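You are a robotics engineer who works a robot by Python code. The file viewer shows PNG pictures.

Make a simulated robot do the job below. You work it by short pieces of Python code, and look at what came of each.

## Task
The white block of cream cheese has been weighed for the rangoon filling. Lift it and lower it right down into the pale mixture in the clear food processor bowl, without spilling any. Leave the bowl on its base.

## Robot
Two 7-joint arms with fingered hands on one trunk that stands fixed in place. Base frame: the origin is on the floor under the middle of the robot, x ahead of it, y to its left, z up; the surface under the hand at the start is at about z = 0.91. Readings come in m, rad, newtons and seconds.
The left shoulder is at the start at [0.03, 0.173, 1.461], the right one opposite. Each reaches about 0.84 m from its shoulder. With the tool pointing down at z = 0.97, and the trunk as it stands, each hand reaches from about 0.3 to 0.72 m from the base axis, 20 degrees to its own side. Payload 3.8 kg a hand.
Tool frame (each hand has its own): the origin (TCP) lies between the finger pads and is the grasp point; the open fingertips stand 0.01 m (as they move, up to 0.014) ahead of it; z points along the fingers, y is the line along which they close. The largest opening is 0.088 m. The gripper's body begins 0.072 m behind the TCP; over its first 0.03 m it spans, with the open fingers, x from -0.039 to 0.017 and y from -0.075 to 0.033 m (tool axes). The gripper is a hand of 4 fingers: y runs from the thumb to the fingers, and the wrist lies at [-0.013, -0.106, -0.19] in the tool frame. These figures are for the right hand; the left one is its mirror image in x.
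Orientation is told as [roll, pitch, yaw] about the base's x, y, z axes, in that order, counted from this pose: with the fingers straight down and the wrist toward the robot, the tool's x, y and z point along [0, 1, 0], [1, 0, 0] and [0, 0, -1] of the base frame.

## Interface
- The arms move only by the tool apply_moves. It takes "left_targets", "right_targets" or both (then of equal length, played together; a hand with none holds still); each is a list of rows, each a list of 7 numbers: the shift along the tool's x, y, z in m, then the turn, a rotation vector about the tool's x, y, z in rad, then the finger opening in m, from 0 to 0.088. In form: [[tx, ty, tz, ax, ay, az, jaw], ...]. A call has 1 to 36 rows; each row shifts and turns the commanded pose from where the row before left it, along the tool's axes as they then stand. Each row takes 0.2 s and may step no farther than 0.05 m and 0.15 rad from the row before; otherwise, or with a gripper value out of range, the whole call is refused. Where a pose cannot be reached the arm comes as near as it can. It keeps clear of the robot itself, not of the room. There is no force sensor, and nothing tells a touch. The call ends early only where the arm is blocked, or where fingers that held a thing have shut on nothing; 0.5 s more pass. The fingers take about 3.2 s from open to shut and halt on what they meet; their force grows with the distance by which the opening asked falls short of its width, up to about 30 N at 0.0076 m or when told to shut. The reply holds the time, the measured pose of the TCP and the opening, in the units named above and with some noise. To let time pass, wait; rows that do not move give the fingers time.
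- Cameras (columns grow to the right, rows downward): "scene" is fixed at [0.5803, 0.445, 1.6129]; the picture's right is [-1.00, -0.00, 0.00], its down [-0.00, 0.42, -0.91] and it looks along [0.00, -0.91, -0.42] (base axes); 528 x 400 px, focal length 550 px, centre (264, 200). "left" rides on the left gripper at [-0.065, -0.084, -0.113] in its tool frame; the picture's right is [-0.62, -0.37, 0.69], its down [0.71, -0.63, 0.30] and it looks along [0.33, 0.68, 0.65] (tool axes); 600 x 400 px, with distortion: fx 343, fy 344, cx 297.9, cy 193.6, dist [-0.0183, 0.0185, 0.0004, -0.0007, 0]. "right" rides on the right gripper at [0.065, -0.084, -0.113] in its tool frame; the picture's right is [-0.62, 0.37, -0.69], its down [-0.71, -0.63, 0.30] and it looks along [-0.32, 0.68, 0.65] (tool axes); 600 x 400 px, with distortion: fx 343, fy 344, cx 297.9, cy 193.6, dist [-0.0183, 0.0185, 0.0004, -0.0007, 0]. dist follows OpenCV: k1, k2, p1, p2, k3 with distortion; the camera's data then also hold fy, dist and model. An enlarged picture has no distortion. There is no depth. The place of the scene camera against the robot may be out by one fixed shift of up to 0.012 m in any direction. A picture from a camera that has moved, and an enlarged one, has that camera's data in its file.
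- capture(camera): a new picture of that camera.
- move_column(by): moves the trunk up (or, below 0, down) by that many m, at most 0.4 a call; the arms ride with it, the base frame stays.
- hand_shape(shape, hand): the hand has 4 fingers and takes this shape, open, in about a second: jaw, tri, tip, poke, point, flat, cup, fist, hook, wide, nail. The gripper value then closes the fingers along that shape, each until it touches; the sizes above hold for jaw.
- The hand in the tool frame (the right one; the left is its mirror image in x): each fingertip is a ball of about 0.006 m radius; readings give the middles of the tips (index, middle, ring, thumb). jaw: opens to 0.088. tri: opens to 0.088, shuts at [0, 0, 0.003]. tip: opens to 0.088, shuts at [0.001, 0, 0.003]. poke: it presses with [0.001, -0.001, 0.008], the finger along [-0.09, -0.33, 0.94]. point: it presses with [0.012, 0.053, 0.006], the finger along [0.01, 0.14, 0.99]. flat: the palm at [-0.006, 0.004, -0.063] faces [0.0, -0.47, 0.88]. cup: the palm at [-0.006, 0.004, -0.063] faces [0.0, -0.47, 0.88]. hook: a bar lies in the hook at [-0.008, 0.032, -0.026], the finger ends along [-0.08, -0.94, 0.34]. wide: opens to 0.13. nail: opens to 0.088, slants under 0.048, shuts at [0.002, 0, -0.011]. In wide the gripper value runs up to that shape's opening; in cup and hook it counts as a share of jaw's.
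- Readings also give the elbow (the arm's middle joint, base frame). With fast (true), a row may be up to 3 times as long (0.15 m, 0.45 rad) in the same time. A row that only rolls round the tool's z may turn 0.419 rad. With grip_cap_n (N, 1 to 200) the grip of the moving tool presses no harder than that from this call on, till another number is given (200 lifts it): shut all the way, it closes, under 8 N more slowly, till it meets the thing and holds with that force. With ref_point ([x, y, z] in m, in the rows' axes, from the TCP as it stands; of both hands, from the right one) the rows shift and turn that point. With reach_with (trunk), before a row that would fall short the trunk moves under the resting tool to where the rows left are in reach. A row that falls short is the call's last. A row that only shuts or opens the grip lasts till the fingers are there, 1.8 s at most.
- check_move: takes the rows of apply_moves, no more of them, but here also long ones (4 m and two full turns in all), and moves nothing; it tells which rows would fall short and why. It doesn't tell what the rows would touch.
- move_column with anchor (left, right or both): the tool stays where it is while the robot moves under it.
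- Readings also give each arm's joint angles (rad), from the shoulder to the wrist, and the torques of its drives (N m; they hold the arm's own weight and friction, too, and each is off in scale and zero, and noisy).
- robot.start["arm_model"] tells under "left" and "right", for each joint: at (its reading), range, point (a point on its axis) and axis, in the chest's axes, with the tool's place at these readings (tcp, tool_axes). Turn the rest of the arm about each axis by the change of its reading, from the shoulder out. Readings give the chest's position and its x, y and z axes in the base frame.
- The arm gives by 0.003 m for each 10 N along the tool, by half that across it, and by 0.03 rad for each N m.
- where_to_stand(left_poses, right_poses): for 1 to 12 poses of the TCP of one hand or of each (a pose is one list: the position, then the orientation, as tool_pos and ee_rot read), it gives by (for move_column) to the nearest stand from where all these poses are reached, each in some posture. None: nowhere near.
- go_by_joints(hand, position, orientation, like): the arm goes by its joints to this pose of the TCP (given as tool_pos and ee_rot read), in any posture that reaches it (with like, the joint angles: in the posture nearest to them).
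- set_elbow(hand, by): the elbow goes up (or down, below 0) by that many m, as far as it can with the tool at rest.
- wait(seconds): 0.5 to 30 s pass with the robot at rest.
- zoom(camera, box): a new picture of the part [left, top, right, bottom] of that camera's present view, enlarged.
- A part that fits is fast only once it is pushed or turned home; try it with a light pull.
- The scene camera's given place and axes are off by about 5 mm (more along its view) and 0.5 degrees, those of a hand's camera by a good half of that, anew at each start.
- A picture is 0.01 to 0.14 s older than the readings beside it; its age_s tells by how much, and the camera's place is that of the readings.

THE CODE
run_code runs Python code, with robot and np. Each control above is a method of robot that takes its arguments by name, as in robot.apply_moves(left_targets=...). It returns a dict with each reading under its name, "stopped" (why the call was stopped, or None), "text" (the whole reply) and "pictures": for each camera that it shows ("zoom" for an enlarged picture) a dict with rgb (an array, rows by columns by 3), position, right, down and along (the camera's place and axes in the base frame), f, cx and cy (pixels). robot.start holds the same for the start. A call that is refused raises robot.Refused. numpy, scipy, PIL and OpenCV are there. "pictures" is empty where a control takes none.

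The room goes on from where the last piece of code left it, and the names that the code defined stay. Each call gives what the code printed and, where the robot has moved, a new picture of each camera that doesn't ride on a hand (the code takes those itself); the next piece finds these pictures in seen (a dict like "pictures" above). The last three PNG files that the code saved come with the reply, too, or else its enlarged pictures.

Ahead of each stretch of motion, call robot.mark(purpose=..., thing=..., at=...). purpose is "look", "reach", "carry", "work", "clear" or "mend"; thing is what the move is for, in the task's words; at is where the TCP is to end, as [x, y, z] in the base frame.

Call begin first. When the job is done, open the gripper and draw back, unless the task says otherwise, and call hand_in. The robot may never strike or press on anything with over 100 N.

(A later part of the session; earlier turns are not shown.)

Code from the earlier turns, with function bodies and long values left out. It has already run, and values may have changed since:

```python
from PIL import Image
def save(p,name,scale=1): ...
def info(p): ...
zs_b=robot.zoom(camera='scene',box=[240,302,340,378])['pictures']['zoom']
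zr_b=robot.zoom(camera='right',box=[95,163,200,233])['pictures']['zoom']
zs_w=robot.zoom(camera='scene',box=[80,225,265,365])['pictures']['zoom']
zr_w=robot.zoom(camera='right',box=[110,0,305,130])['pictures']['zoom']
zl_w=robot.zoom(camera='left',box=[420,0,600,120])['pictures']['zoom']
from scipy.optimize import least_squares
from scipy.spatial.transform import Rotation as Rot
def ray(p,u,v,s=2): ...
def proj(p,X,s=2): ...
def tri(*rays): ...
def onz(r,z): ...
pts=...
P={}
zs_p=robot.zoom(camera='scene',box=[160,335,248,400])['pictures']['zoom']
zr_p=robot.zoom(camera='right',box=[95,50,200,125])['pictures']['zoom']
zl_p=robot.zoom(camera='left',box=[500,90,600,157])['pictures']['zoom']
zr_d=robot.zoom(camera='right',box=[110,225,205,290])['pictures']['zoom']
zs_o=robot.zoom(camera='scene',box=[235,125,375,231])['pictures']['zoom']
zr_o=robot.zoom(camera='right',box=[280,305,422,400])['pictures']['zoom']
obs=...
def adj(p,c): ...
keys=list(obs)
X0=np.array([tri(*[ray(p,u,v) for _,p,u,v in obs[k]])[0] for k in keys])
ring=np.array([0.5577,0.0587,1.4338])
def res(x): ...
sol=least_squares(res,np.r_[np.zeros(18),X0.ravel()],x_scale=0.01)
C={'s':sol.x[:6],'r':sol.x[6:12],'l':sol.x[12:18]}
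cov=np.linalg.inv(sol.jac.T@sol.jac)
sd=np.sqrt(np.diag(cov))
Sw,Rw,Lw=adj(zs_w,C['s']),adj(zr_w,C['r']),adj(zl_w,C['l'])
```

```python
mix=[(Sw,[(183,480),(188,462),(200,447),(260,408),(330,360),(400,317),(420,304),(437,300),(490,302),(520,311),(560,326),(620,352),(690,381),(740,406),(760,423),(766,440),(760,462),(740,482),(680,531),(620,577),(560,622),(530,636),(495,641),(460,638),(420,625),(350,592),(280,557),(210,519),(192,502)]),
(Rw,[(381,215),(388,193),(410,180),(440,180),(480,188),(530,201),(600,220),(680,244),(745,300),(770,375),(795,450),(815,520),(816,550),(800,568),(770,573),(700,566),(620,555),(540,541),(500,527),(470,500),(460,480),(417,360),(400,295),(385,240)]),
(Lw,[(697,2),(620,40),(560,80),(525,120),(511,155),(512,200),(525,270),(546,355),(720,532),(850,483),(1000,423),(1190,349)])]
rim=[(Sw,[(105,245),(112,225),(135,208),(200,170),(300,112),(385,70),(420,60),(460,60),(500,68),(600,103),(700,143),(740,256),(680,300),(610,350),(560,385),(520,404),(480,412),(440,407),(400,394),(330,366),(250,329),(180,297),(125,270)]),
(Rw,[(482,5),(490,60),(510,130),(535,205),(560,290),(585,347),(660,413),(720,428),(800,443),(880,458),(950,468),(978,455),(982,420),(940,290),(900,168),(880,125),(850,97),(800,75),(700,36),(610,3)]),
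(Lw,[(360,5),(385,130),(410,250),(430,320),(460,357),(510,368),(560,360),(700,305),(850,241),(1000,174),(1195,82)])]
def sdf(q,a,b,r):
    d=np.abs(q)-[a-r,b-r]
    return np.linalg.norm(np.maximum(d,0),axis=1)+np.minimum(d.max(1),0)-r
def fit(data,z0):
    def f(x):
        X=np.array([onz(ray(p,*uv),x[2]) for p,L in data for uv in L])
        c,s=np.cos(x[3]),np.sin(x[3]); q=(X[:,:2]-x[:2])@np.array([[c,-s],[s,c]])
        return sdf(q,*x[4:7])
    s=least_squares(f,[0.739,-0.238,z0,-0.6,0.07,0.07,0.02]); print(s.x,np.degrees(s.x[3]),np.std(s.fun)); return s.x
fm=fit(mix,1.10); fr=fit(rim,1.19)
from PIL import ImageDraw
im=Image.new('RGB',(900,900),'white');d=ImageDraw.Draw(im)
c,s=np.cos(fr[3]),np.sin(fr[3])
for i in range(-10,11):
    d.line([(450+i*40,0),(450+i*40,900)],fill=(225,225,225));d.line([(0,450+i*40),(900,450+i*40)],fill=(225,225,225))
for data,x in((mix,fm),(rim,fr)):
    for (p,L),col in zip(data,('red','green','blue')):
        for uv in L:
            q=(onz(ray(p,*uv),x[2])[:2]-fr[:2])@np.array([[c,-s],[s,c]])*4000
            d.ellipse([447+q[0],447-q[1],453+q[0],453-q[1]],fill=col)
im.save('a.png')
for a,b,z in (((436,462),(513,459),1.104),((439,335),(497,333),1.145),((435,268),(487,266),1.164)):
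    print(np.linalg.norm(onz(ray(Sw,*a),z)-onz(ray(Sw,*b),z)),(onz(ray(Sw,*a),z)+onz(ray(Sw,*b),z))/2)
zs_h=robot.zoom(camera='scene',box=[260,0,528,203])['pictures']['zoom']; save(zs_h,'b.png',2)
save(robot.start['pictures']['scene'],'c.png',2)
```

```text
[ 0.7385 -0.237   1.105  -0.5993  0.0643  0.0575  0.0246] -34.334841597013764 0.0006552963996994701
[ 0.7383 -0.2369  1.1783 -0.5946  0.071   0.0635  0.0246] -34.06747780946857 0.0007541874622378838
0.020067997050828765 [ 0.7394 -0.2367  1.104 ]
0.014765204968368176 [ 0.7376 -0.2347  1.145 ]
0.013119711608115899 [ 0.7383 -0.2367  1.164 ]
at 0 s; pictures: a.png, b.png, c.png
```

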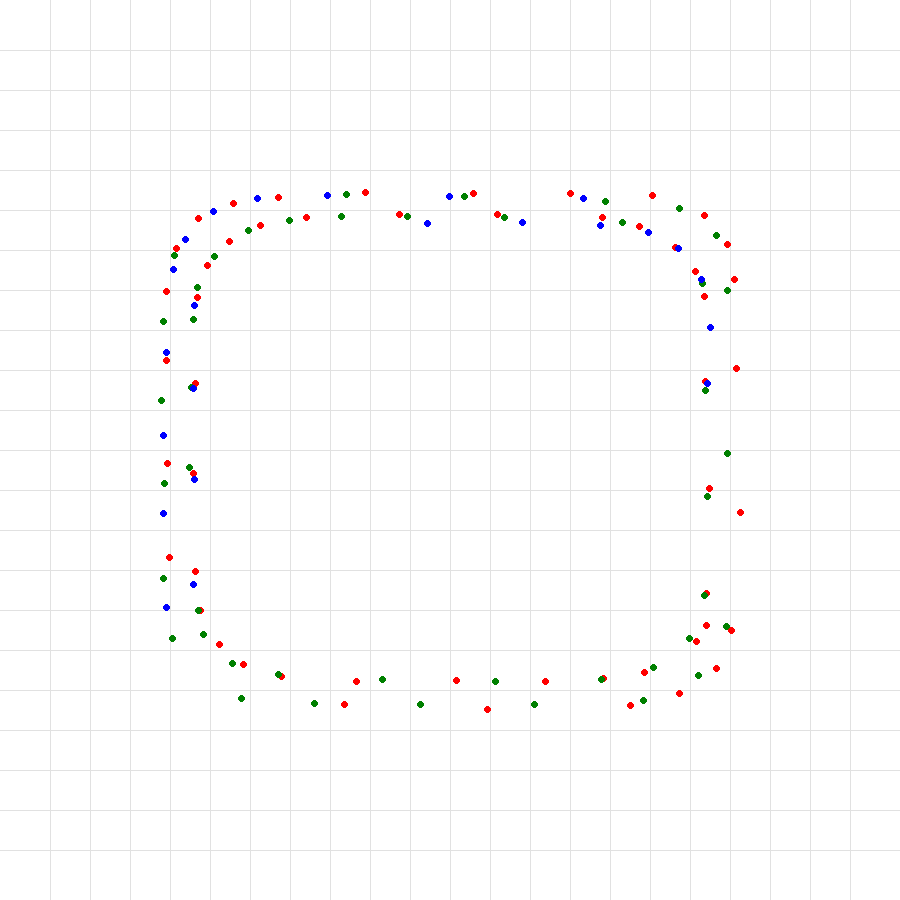

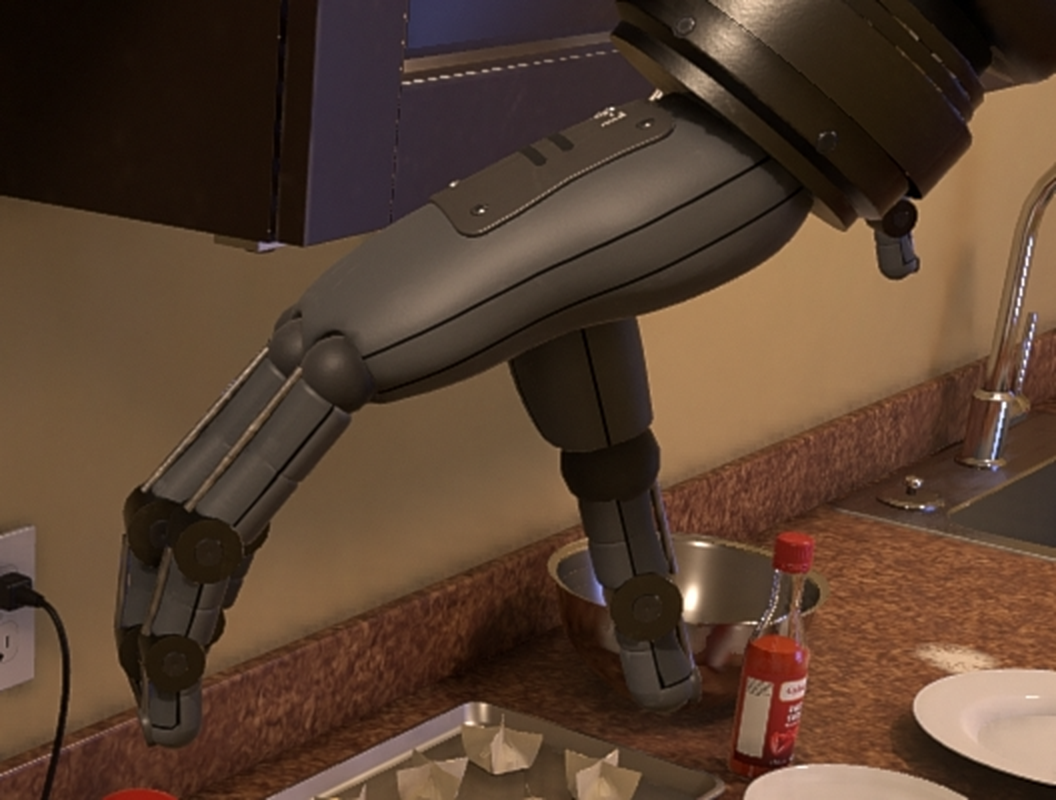

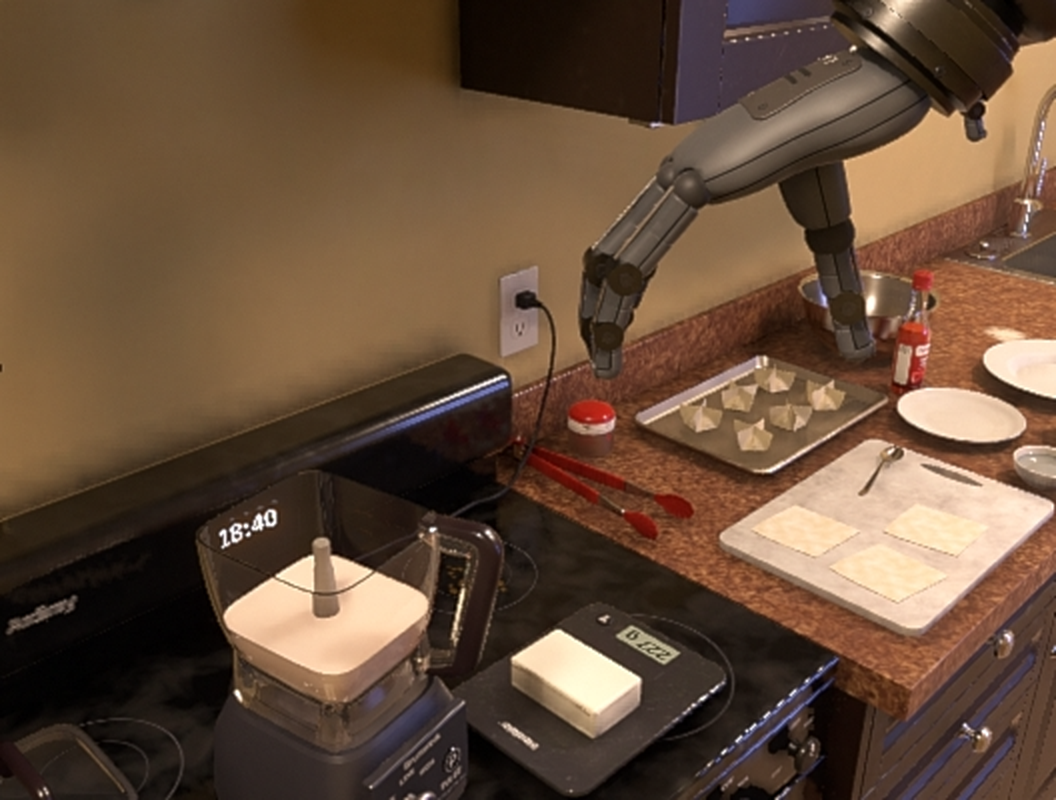

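```python
zs_f=robot.zoom(camera='scene',box=[105,285,225,376])['pictures']['zoom']
zr_f=robot.zoom(camera='right',box=[150,55,255,125])['pictures']['zoom']
bc=np.array([0.7384,-0.237,0]); th=np.radians(-34.2); U=np.array([np.cos(th),np.sin(th),0]); V=np.array([-np.sin(th),np.cos(th),0]); Z=np.array([0,0,1.])
def rr(a,b,r,z):
    L=[]
    for i,(sx,sy) in enumerate(((1,1),(-1,1),(-1,-1),(1,-1))):
        for t in np.linspace(0,np.pi/2,8)+i*np.pi/2:
            L.append(bc+U*(sx*(a-r)+r*np.cos(t))+V*(sy*(b-r)+r*np.sin(t))+Z*z)
    return np.array(L+[L[0]])
def overlay(p,curves,name,gam=0.7):
    a=(255*(np.asarray(p['rgb'])/255.)**gam).astype(np.uint8)
    im=Image.fromarray(a); im=im.resize((im.width*2,im.height*2),Image.LANCZOS); d=ImageDraw.Draw(im)
    for X,col in curves: d.line([tuple(q) for q in proj(p,X)],fill=col,width=1)
    im.save(name)
cur=[(rr(.0643,.0575,.0246,1.105),'lime'),(rr(.060,.0535,.024,1.085),'cyan'),(rr(.054,.048,.022,1.070),'red')]
overlay(adj(zs_f,C['s']),cur,'a.png');overlay(adj(zr_f,C['r']),cur,'b.png');overlay(Lw,cur,'c.png')
```

```text
at 0 s; pictures: a.png, b.png, c.png
```

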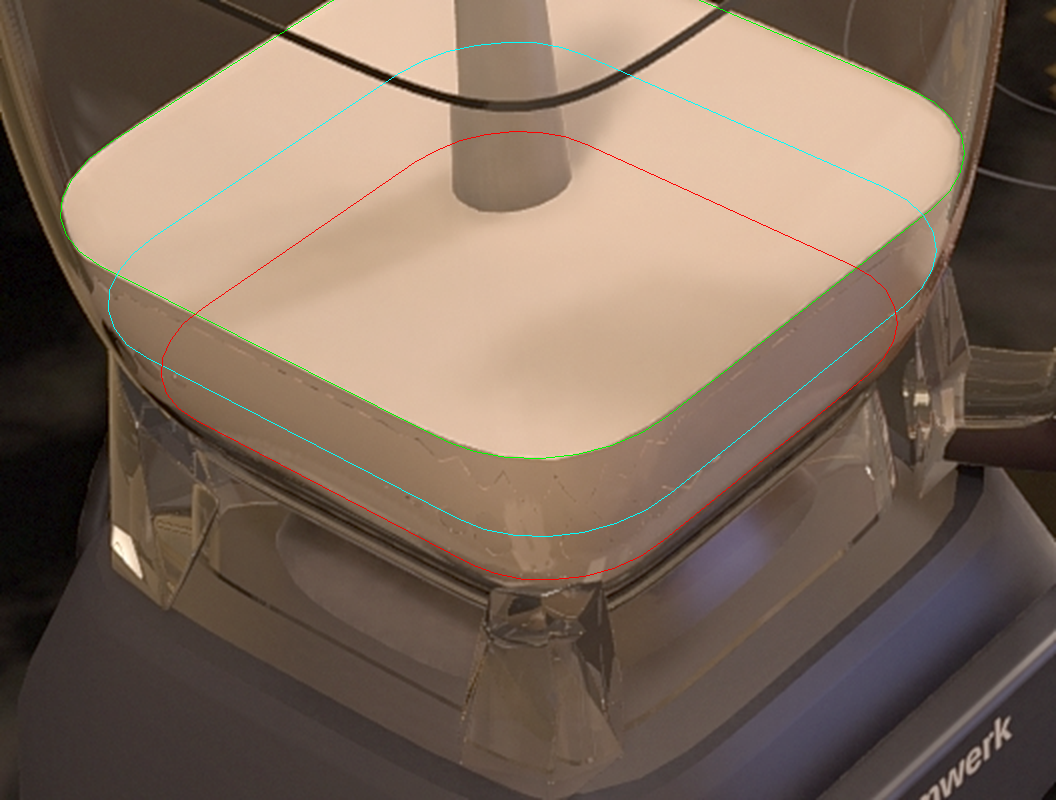

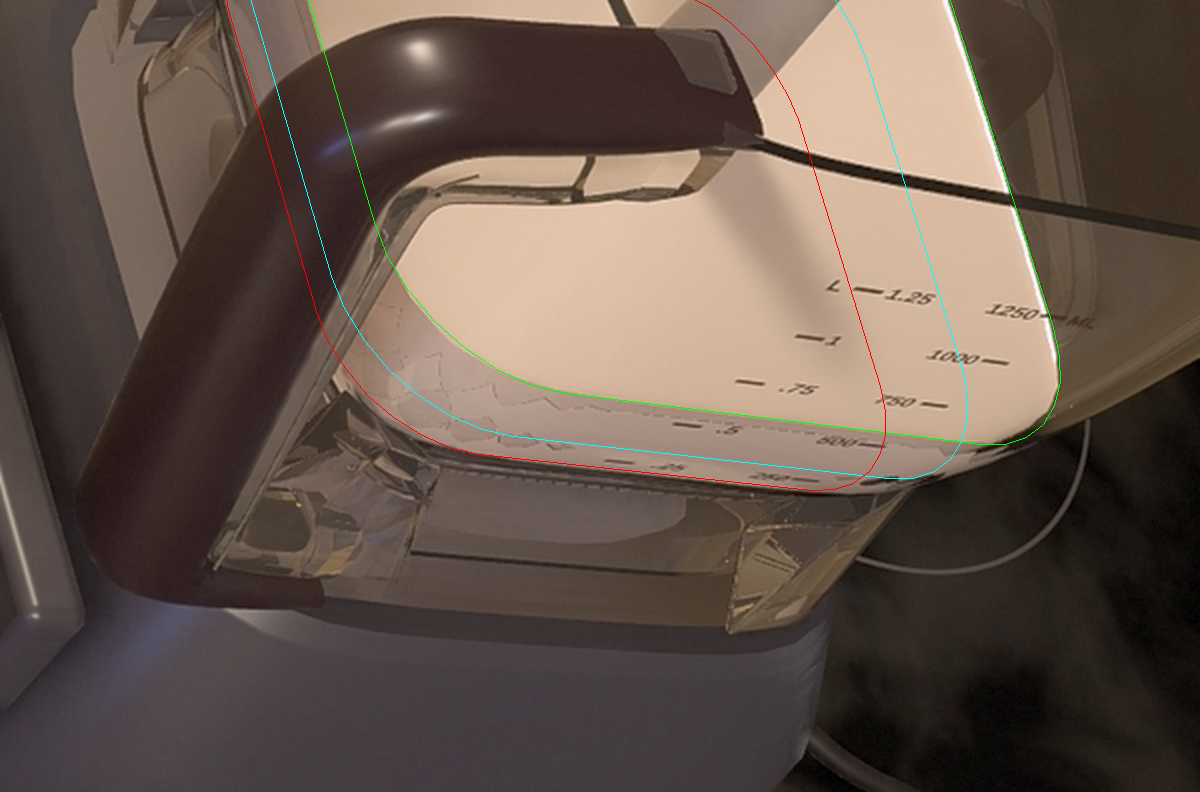

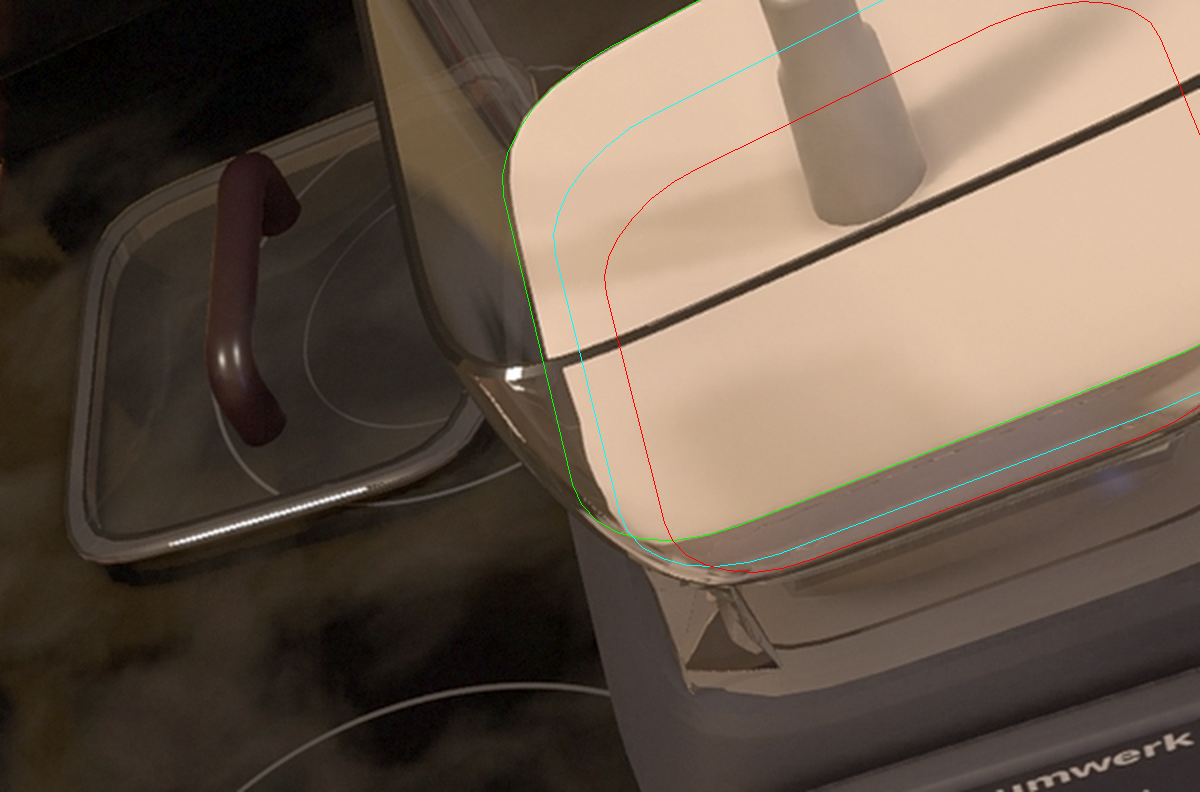

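```python
from scipy.spatial.transform import Slerp
R0=np.array([[0,1,0],[1,0,0],[0,0,-1.]]).T
def Rof(rpy): return Rot.from_euler('xyz',rpy).as_matrix()@R0
def rpyof(R): return Rot.from_matrix(R@R0.T).as_euler('xyz')
def rows_from(p,R,poses):
    rows=[]
    for q,Q,g in poses:
        rows.append([float(a) for a in list(R.T@(q-p))+list(Rot.from_matrix(R.T@Q).as_rotvec())+[g]]); p,R=q,Q
    return rows
Bc=np.array([0.5453,-0.3449,0.948]); ang=np.radians(-44.5); S=np.array([np.cos(ang),np.sin(ang),0]); Yb=np.cross(Z,S)
al=np.radians(57)
def Rgrasp(S,Yb,T,al):
    z=np.sin(al)*S-np.cos(al)*T; return np.stack([np.cross(Yb,z),Yb,z],1)
Rg=Rgrasp(S,Yb,Z,al); pg=Bc+S*(-0.051+0.020)+Z*0.003
Rp=Rgrasp(-Z,U,-V,al); pp=bc+V*0.025+Z*1.144
print(Rg,rpyof(Rg),pg);print(Rp,rpyof(Rp),pp, np.degrees(Rot.from_matrix(Rg.T@Rp).as_rotvec()))
p0=np.array(robot.start['right_tool_pos']);Rs=Rof(robot.start['right_ee_rot'])
pre=pg-0.045*Rg[:,2]+Z*0.035
r=robot.check_move(right_targets=rows_from(p0,Rs,[(pre,Rg,.088),(pg,Rg,.088),(pg+Z*.1,Rg,.088),(np.array([.6,-.3,1.30]),Rp,.088),(pp+Z*.15,Rp,.088),(pp,Rp,.088)]))
print(r['text'])
print(robot.where_to_stand(right_poses=[list(map(float,np.r_[p,rpyof(R)])) for p,R in((pg,Rg),(pp,Rp),(pp+Z*.15,Rp))])['text'])
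Sh=adj(zs_h,C['s']); pl=np.array(robot.start['left_tool_pos'])
for uv in((612,40),(850,225),(915,200),(970,140),(660,715),(165,748),(115,620),(128,500)):
    o,d=ray(Sh,*uv); X=o+d*(0.0485-o[1])/d[1]; print(uv,R0.T@(X-pl))
print('handle',tri(ray(Sw,770,192),ray(Rw,622,366)))
```

```text
[[-0.3885  0.7009  0.5982]
 [ 0.3817  0.7133 -0.5878]
 [-0.8387 -0.     -0.5446]] [-0.9948  0.      0.7941] [ 0.5232 -0.3232  0.951 ]
[[ 0.4714  0.8271  0.3061]
 [ 0.6936 -0.5621  0.4505]
 [ 0.5446  0.     -0.8387]] [ 0.576   0.     -0.5969] [ 0.7525 -0.2163  1.144 ] [18.1229 73.8467 85.2617]
every row is in reach
right fingertips at the last pose, as now bent (base frame): [[0.795, -0.24, 1.146], [0.79, -0.249, 1.137], [0.782, -0.26, 1.132], [0.711, -0.188, 1.144]]
by: -0.1
(612, 40) [ 0.013  -0.0218 -0.124 ]
(850, 225) [ 0.013  -0.0681 -0.0927]
(915, 200) [ 0.013  -0.0789 -0.0971]
(970, 140) [ 0.013  -0.0867 -0.1075]
(660, 715) [ 0.013  -0.0465  0.0027]
(165, 748) [0.013  0.051  0.0101]
(115, 620) [ 0.013   0.0615 -0.017 ]
(128, 500) [ 0.013   0.0596 -0.0411]
handle (array([ 0.6593, -0.2459,  1.1804]), [0.0007, 0.0007])
at 0 s; pictures: scene
```

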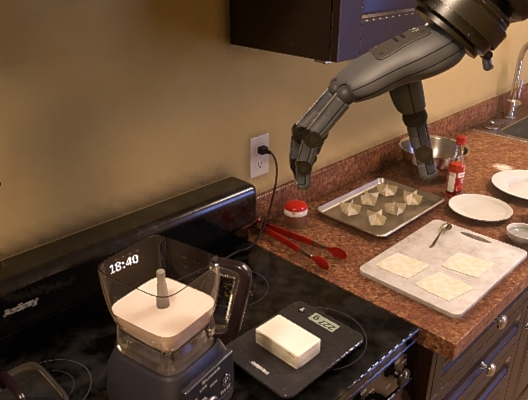

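```python
for p,R in((pg,Rg),(pp,Rp),(pp+Z*.15,Rp)):
    print(robot.where_to_stand(right_poses=[list(map(float,np.r_[p,rpyof(R)]))])['text'])
print(robot.check_move(right_targets=rows_from(p0,Rs,[(pre,Rg,.088),(pg,Rg,.088),(pg+Z*.1,Rg,.088),(np.array([.6,-.3,1.30]),Rp,.088),(pp+Z*.15,Rp,.088),(pp+[0.01,0,-0.01],Rp,.088)]))['text'])
robot.mark(purpose='reach',thing='white block of cream cheese',at=[float(a) for a in pg])
st=robot.hand_shape(shape='tri',hand='right'); print(st['text'])
r1=robot.capture(camera='right')['pictures']['right']; save(r1,'a.png',2)
```

```text
by: -0.1
by: -0.1
by: 0.0
every row is in reach
right fingertips at the last pose, as now bent (base frame): [[0.805, -0.24, 1.136], [0.8, -0.249, 1.128], [0.792, -0.26, 1.122], [0.721, -0.188, 1.134]]
clock: 0.9
left_tool_pos: [0.5077, 0.0353, 1.4336]
left_ee_rot: [0.001, 0.0, 0.001]
left_grip_width: 0.0873
left_shape: jaw
left_fingertips: [[-0.005, 0.0486, 0.0024], [0.0087, 0.0501, 0.0039], [0.0232, 0.0498, -0.0002], [-0.0001, -0.05, 0.0007]]
left_joint angles: [-0.583, 0.428, -0.185, 1.873, -0.97, 0.553, 1.087]
left_joint torques: [-3.58, -9.96, 1.83, -6.11, -0.17, -0.28, 0.04]
left_elbow: [0.1739, 0.1904, 1.7517]
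right_tool_pos: [0.3113, -0.3689, 1.4342]
right_ee_rot: [-0.001, 0.0, 0.0]
right_grip_width: 0.0865
right_shape: tri
right_fingertips: [[0.0074, 0.0487, 0.002], [-0.0066, 0.05, 0.0033], [-0.0209, -0.0053, -0.0417], [-0.0003, -0.0499, 0.0013]]
right_joint angles: [0.578, -0.3, -0.077, 2.306, 0.307, 0.445, -1.009]
right_joint torques: [-0.88, -4.5, 2.03, -4.56, 0.2, -0.25, 0.02]
right_elbow: [-0.0252, -0.2528, 1.7717]
trunk travel left (down, up): [-0.468, 0.122]
chest position: [0.0001, -0.0007, 1.4612]
chest axes: [[1.0, 0.0, -0.0002], [0.0, 1.0, 0.0001], [0.0002, -0.0001, 1.0]]
at 1 s; pictures: scene, a.png
```

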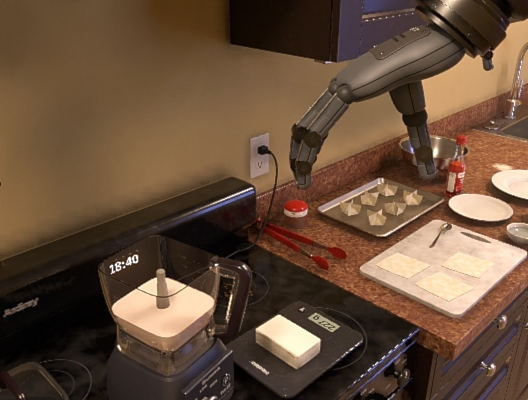

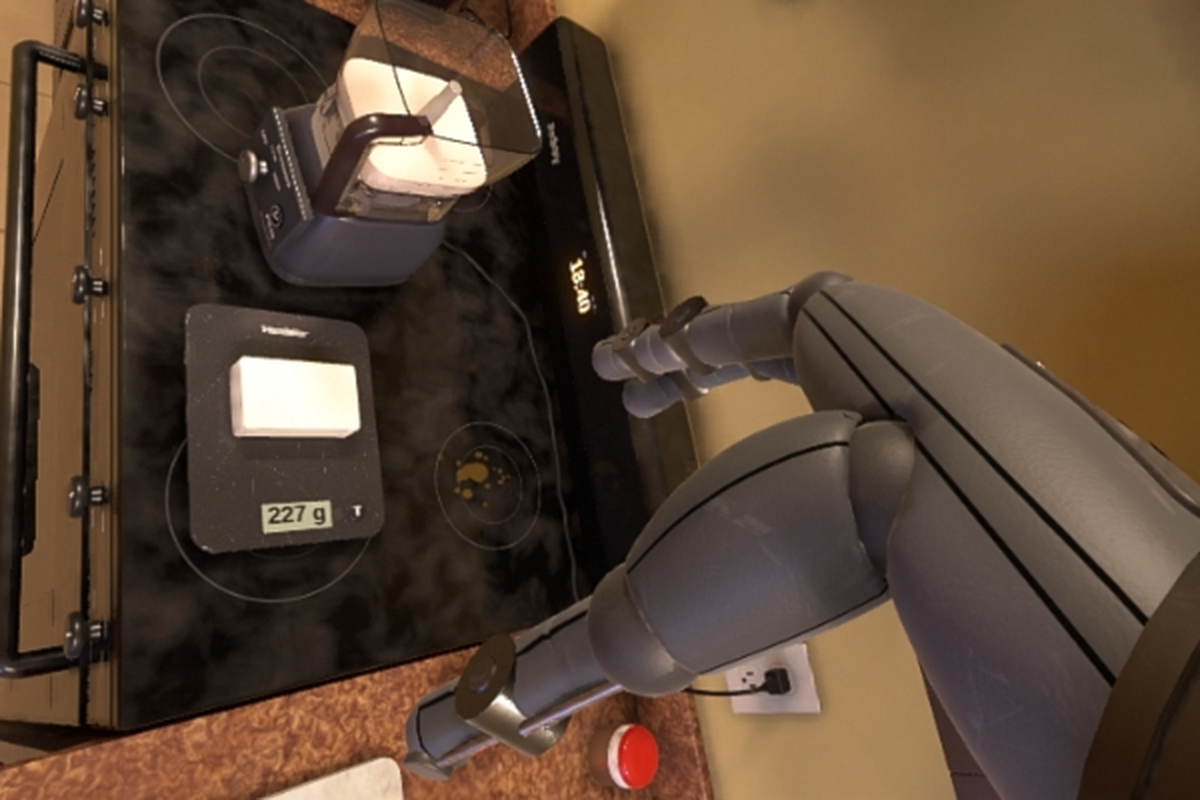

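```python
def ss(t): return t*t*(3-2*t)
def slerp(Ra,Rb,t): return Ra@Rot.from_rotvec(t*Rot.from_matrix(Ra.T@Rb).as_rotvec()).as_matrix()
cmd={'p':np.array(st['right_tool_pos']),'R':Rof(st['right_ee_rot'])}
def show(st):
    for k in('stopped','clock','right_tool_pos','right_ee_rot','right_grip_width','right_fingertips','right_joint angles','right_joint torques','right_elbow','chest position'): print(k,st.get(k))
def go(poses,**kw):
    global st
    st=robot.apply_moves(right_targets=rows_from(cmd['p'],cmd['R'],poses),**kw)
    cmd['p'],cmd['R']=poses[-1][0],poses[-1][1]
    show(st); print('aim',cmd['p'],rpyof(cmd['R'])); print(st['text'][-300:] if st['stopped'] else '')
    return st
robot.mark(purpose='reach',thing='white block of cream cheese',at=[float(a) for a in pg])
st=robot.hand_shape(shape='jaw',hand='right')
pre=pg-0.04*Rg[:,2]+Z*0.04
N=16; pa,Ra=cmd['p'],cmd['R']
poses=[(pa+(pre-pa)*ss(i/N),slerp(Ra,Rg,ss(i/N)),0.088) for i in range(1,N+1)]
c=robot.check_move(right_targets=rows_from(pa,Ra,poses)); print(c['text'])
if c['text'].startswith('every row'):
    go(poses)
    r2=robot.capture(camera='right')['pictures']['right']; save(r2,'a.png',2)
    s2=robot.zoom(camera='scene',box=[220,210,470,400])['pictures']['zoom']; save(s2,'b.png',2)
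```

```text
every row is in reach
right fingertips at the last pose, as now bent (base frame): [[0.532, -0.264, 1.009], [0.539, -0.269, 1.02], [0.539, -0.279, 1.032], [0.464, -0.336, 1.013]]
stopped None
clock 6.7
right_tool_pos [0.5, -0.2994, 1.0145]
right_ee_rot [-0.997, 0.001, 0.793]
right_grip_width 0.0881
right_fingertips [[0.0052, 0.0488, 0.0023], [-0.0093, 0.0509, 0.0029], [-0.023, 0.0511, -0.0004], [-0.0003, -0.0499, 0.0013]]
right_joint angles [-0.049, 1.665, -0.707, 1.763, -0.023, -1.367, -0.812]
right_joint torques [-5.15, -13.1, -1.94, 0.24, 0.17, -0.64, 0.05]
right_elbow [0.3493, -0.1602, 1.404]
chest position [0.0004, -0.0006, 1.462]
aim [ 0.4993 -0.2997  1.0128] [-0.9948  0.      0.7941]
at 7 s; pictures: scene, a.png, b.png
```

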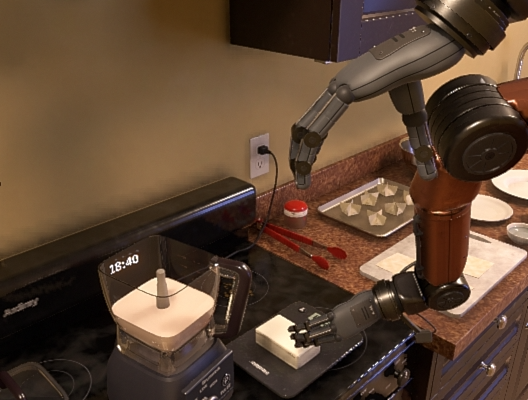

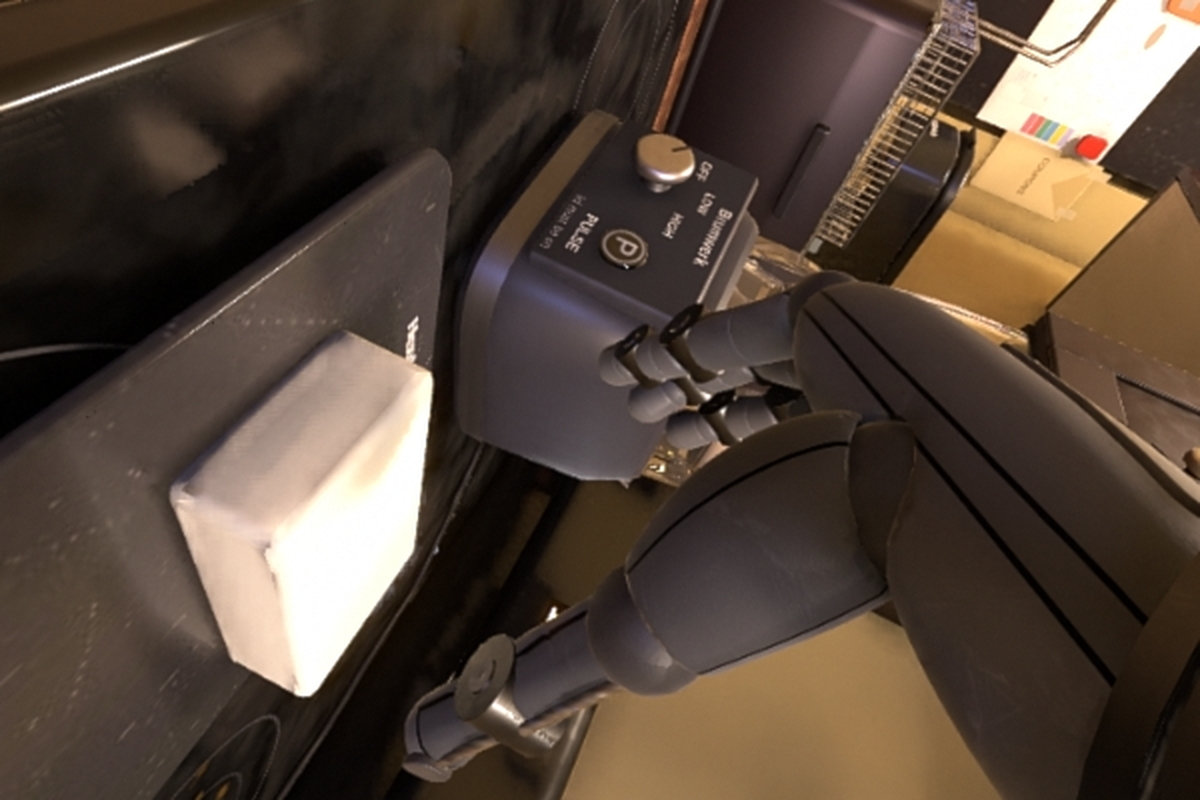

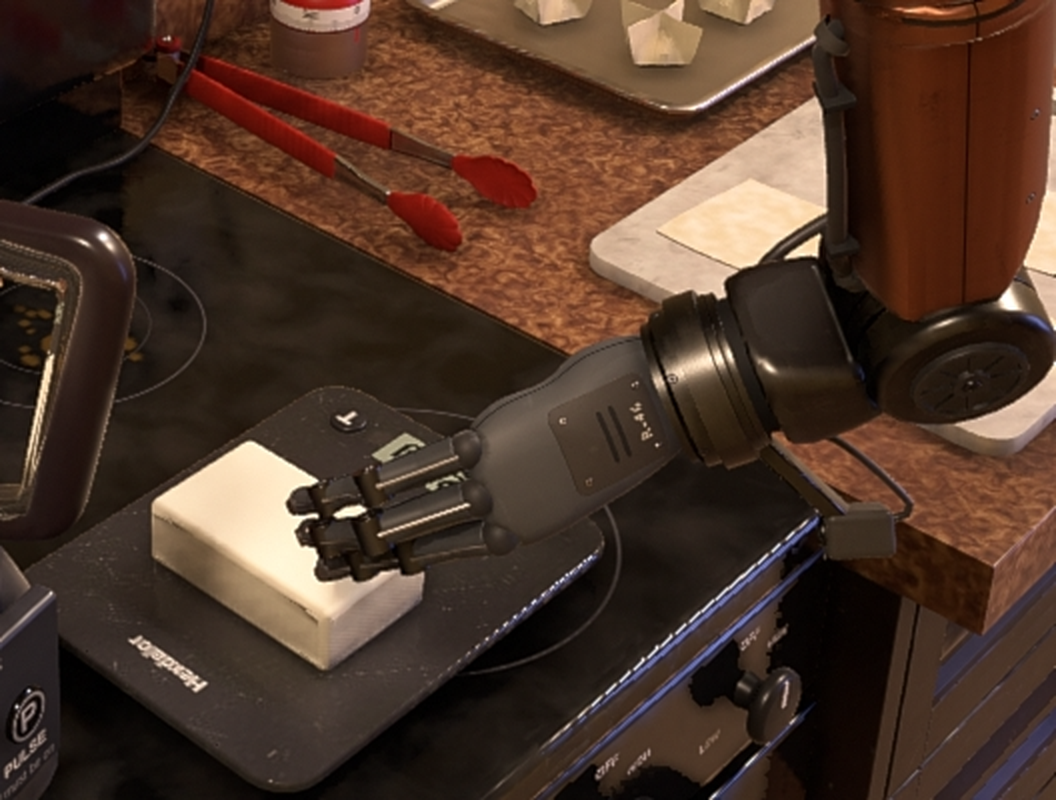

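```python
st2=st
z2b=robot.zoom(camera='right',box=[20,155,320,355])['pictures']['zoom']; save(z2b,'a.png',2)
z2p=robot.zoom(camera='right',box=[270,60,405,150])['pictures']['zoom']; save(z2p,'b.png',2)
z2s=robot.zoom(camera='scene',box=[270,295,358,362])['pictures']['zoom']
tips=np.array(st2['right_tool_pos'])+np.array(st2['right_fingertips'])@Rof(st2['right_ee_rot']).T
def circ(p,X,r): return np.array([X+r*(np.cos(t)*np.array(p['right'])+np.sin(t)*np.array(p['down'])) for t in np.linspace(0,2*np.pi,30)])
overlay(adj(z2s,C['s']),[(circ(z2s,t,0.006),'lime') for t in tips],'c.png')
print(info(z2b))
```

```text
{'position': array([ 0.3471, -0.267 ,  1.0201]), 'right': array([0.0854, 0.4334, 0.8971]), 'down': array([ 0.0179, -0.9009,  0.4336]), 'along': array([ 0.9962, -0.021 , -0.0847]), 'f': 678.3, 'cx': 553.3, 'cy': 76.5, 'age_s': 0.029}
at 7 s; pictures: a.png, b.png, c.png
```

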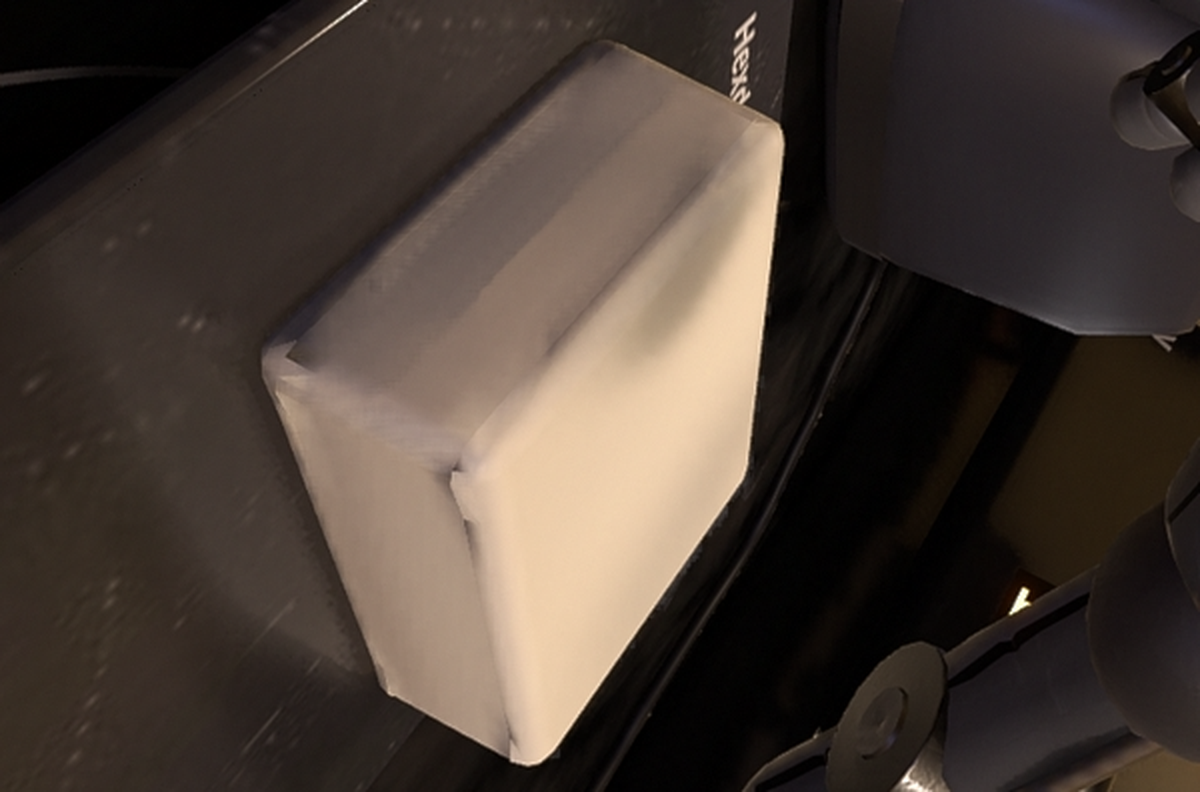

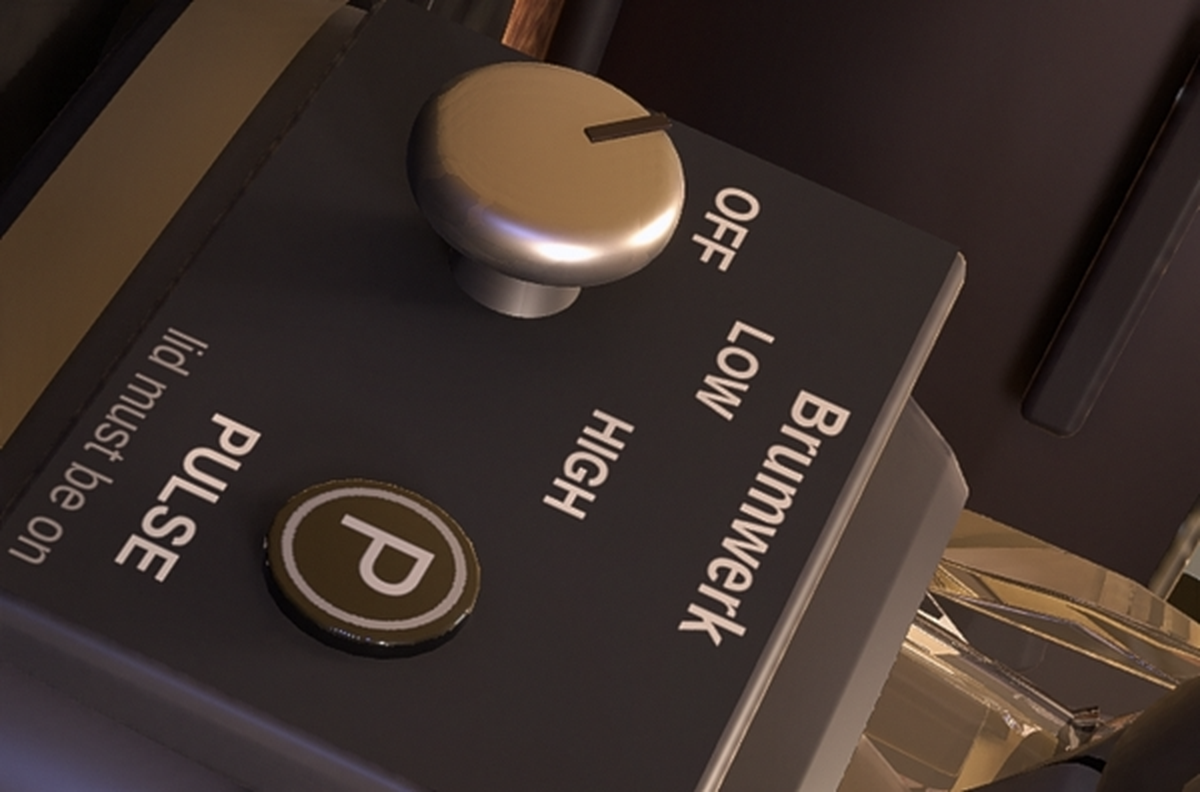

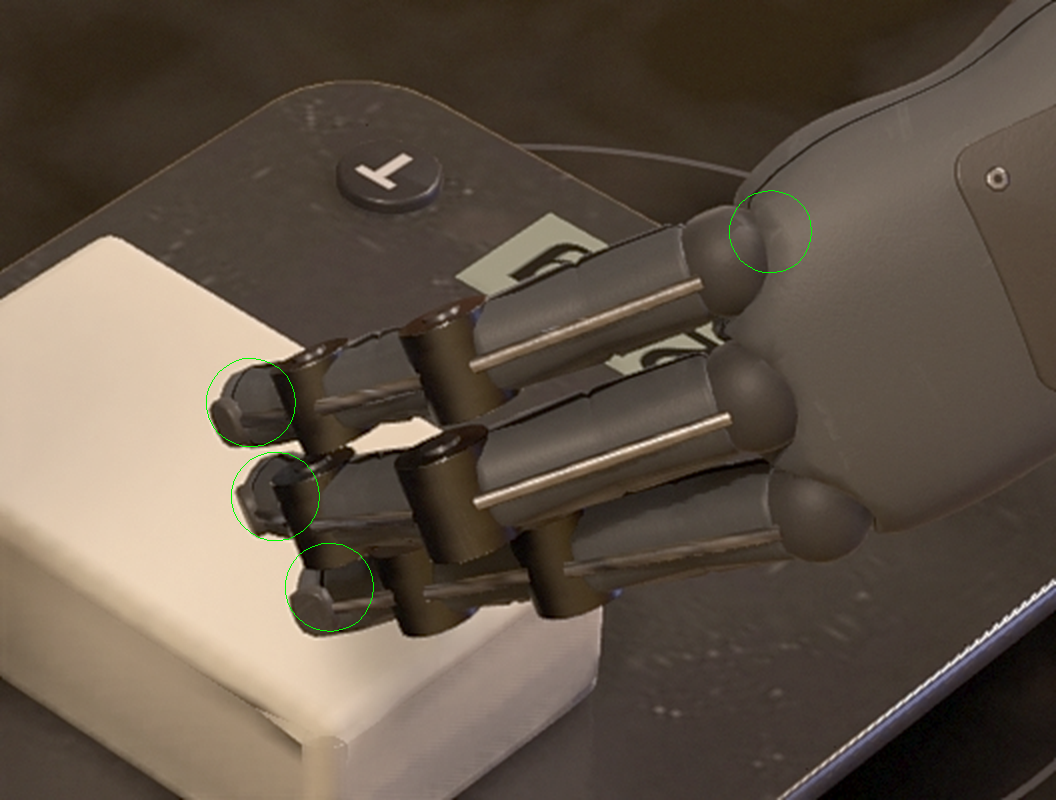

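```python
for k,uv in {'B':(800,390),'k':(680,628),'L':(737,321),'H2':(543,500),'H1':(595,408)}.items(): obs[k].append(('r2',z2p,*uv))
obs['hH'].append(('r2',z2b,735,29))
def adj(p,c):
    q=dict(p); M=np.stack([p['right'],p['down'],p['along']],1); R=Rot.from_rotvec(M@c[3:]).as_matrix()
    q['position']=np.array(p['position'])+M@c[:3]
    for k in('right','down','along'): q[k]=R@np.array(p[k])
    return q
tips0=p0+np.array(robot.start['right_fingertips'])@Rs.T
def unpack(x): return {'s':x[:6],'r':x[6:12],'l':x[12:18],'r2':x[6:12]+x[18:24]}
def res(x):
    C=unpack(x); X=x[24:].reshape(-1,3); r=[]
    for k,Xk in zip(keys,X):
        for c,p,u,v in obs[k]: r+=list((proj(adj(p,C[c]),Xk)[0]-[u,v])/2.5)
    r+=list((proj(adj(zs_o,C['s']),ring)[0]-[527,440])/12)
    for t,uv in zip(tips[:3],((331,593),(277,495),(253,405))): r+=list((proj(adj(z2s,C['s']),t)[0]-uv)/7)
    r+=list((proj(adj(z2b,C['r2']),tips[0])[0]-[1150,110])/8)
    r+=list(C['s'][:3]/0.009)+list(C['s'][3:]/0.007)
    for c in 'rl': r+=list(C[c][:3]/0.0025)+list(C[c][3:]/0.004)
    r+=list(x[18:21]/0.0004)+list(x[21:24]/0.001)
    d=dict(zip(keys,X))
    zz=np.array([d[k][2] for k in('dTL','dTR','dBR','dBL','hr','hH')]); r+=list((zz-zz.mean())/0.0005)
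    return np.array(r)
sol=least_squares(res,np.r_[np.zeros(24),X0.ravel()],x_scale=0.01)
C=unpack(sol.x);print(C,sol.cost)
sd=np.sqrt(np.diag(np.linalg.inv(sol.jac.T@sol.jac)))
for k,X,s in zip(keys,sol.x[24:].reshape(-1,3),sd[24:].reshape(-1,3)): print(k,X,s)
Sw,Rw,Lw=adj(zs_w,C['s']),adj(zr_w,C['r']),adj(zl_w,C['l'])
mix=[(p,L) for p,(_,L) in zip((Sw,Rw,Lw),mix)]; rim=[(p,L) for p,(_,L) in zip((Sw,Rw,Lw),rim)]
fm=fit(mix,1.10); fr=fit(rim,1.19)
# block: silhouette rays must graze a rounded box
def boxd(Q,h,r=0.003):
    d=np.abs(Q)-(h-r); return np.linalg.norm(np.maximum(d,0),axis=-1)+np.minimum(d.max(-1),0)-r
def graze(rays,c,R,h):
    out=[]
    for o,d in rays:
        t=(c-o)@d+np.linspace(-0.07,0.07,561); out.append(boxd((o+t[:,None]*d-c)@R,h).min())
    return np.array(out)
sil=[(adj(zs_b,C['s']),[(200,265),(380,150),(450,153),(820,376),(848,430),(843,510),(820,550),(640,685),(570,693),(200,447),(167,400),(166,320)]),
(adj(zr_b,C['r']),[(350,175),(890,221),(943,270),(966,540),(945,595),(900,620),(850,629),(310,625),(247,570),(233,280),(255,217),(285,190)]),
(adj(z2b,C['r2']),[(650,58),(750,110),(782,170),(751,440),(720,520),(570,735),(490,752),(410,705),(370,655),(275,410)])]
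rays=[ray(p,*uv) for p,L in sil for uv in L]
s=least_squares(lambda x:graze(rays,x[:3],Rot.from_euler('z',x[3]).as_matrix(),x[4:7]),np.r_[Bc,ang,.051,.0315,.015],x_scale=0.01,diff_step=1e-4)
print(s.x,np.degrees(s.x[3]),s.fun.std()); blk=s.x
```

```text
{'s': array([-0.0082,  0.0098,  0.0088, -0.0089,  0.0028, -0.0025]), 'r': array([ 0.0008,  0.0022, -0.0014,  0.0029, -0.    , -0.0005]), 'l': array([-0.0008, -0.0012,  0.    ,  0.0011, -0.001 , -0.0015]), 'r2': array([ 0.0008,  0.0023, -0.0014,  0.0027,  0.    , -0.0006])} 8.045605529218001
B [ 0.6777 -0.1713  1.0105] [0.0006 0.0008 0.0007]
k [ 0.6547 -0.2051  1.0106] [0.0006 0.0008 0.0007]
L [ 0.6809 -0.1663  1.0006] [0.0006 0.0008 0.0007]
H2 [ 0.6595 -0.1982  0.9919] [0.0006 0.0008 0.0007]
H1 [ 0.6685 -0.1848  0.9918] [0.0006 0.0008 0.0007]
dTL [ 0.4591 -0.3896  0.9326] [0.0007 0.0007 0.0008]
dTR [ 0.5019 -0.4319  0.9325] [0.0008 0.0007 0.0008]
dBR [ 0.4848 -0.4489  0.9326] [0.0008 0.0008 0.0008]
dBL [ 0.4422 -0.4067  0.9326] [0.0007 0.0008 0.0008]
hr [ 0.6117 -0.3073  0.9328] [0.0007 0.0008 0.0008]
hH [ 0.5794 -0.2822  0.9327] [0.0007 0.0007 0.0007]
gnd [ 0.5994 -0.8803  1.0705] [0.0022 0.0027 0.002 ]
slot [ 0.6034 -0.8754  1.0802] [0.0022 0.0026 0.002 ]
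red [ 0.482  -0.8484  0.9328] [0.0018 0.0026 0.0024]
sp [ 0.7382 -0.2373  1.1641] [0.0009 0.0011 0.0009]
[ 0.7387 -0.2373  1.1048 -0.5988  0.0644  0.0576  0.0247] -34.31076609102924 0.0006586964664683088
[ 0.7385 -0.2373  1.1781 -0.5937  0.0711  0.0636  0.0247] -34.016302423148424 0.0006984249530306901
[ 0.5453 -0.3455  0.9483 -0.7827  0.0514  0.0317  0.0161] -44.842868785778016 0.0002816046631455633
at 7 s; pictures: none, as the robot has not moved
```

```python
Bc=np.array([0.5453,-0.3455,0.9485]); Bh=np.array([.0514,.0317,.0158]); ang=blk[3]; S=np.array([np.cos(ang),np.sin(ang),0]); Yb=np.cross(Z,S)
bc=np.array([0.7385,-0.2373,0])
Rg=Rgrasp(S,Yb,Z,al); pg=Bc+S*(-0.0514+0.021); pg[2]=0.9503
robot.mark(purpose='reach',thing='white block of cream cheese',at=[float(a) for a in pg])
N=6; pa,Ra=cmd['p'],cmd['R']
poses=[(pa+(pg-pa)*ss(i/N),slerp(Ra,Rg,ss(i/N)),[.088,.088,.088,.084,.080,.076][i-1]) for i in range(1,N+1)]
poses+=[(pg,Rg,0.056),(pg,Rg,0.056)]
go(poses,grip_cap_n=20)
r3=robot.capture(camera='right')['pictures']['right']; save(r3,'a.png',2)
s3=robot.zoom(camera='scene',box=[245,290,365,381])['pictures']['zoom']; save(s3,'b.png',2)
```

```text
stopped None
clock 9.1
right_tool_pos [0.525, -0.3243, 0.9505]
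right_ee_rot [-0.995, 0.0, 0.793]
right_grip_width 0.0677
right_fingertips [[0.0044, 0.0373, 0.0039], [-0.0094, 0.038, 0.0031], [-0.0224, 0.0362, -0.0003], [0.0002, -0.0332, 0.0037]]
right_joint angles [0.101, 1.815, -0.728, 1.41, -0.038, -1.225, -0.81]
right_joint torques [-4.93, -12.95, -2.05, -1.07, 0.33, -0.83, -0.02]
right_elbow [0.3327, -0.1906, 1.3473]
chest position [0.0004, -0.0007, 1.462]
aim [ 0.5237 -0.3241  0.9503] [-0.9948  0.      0.7881]
at 9 s; pictures: scene, a.png, b.png
```

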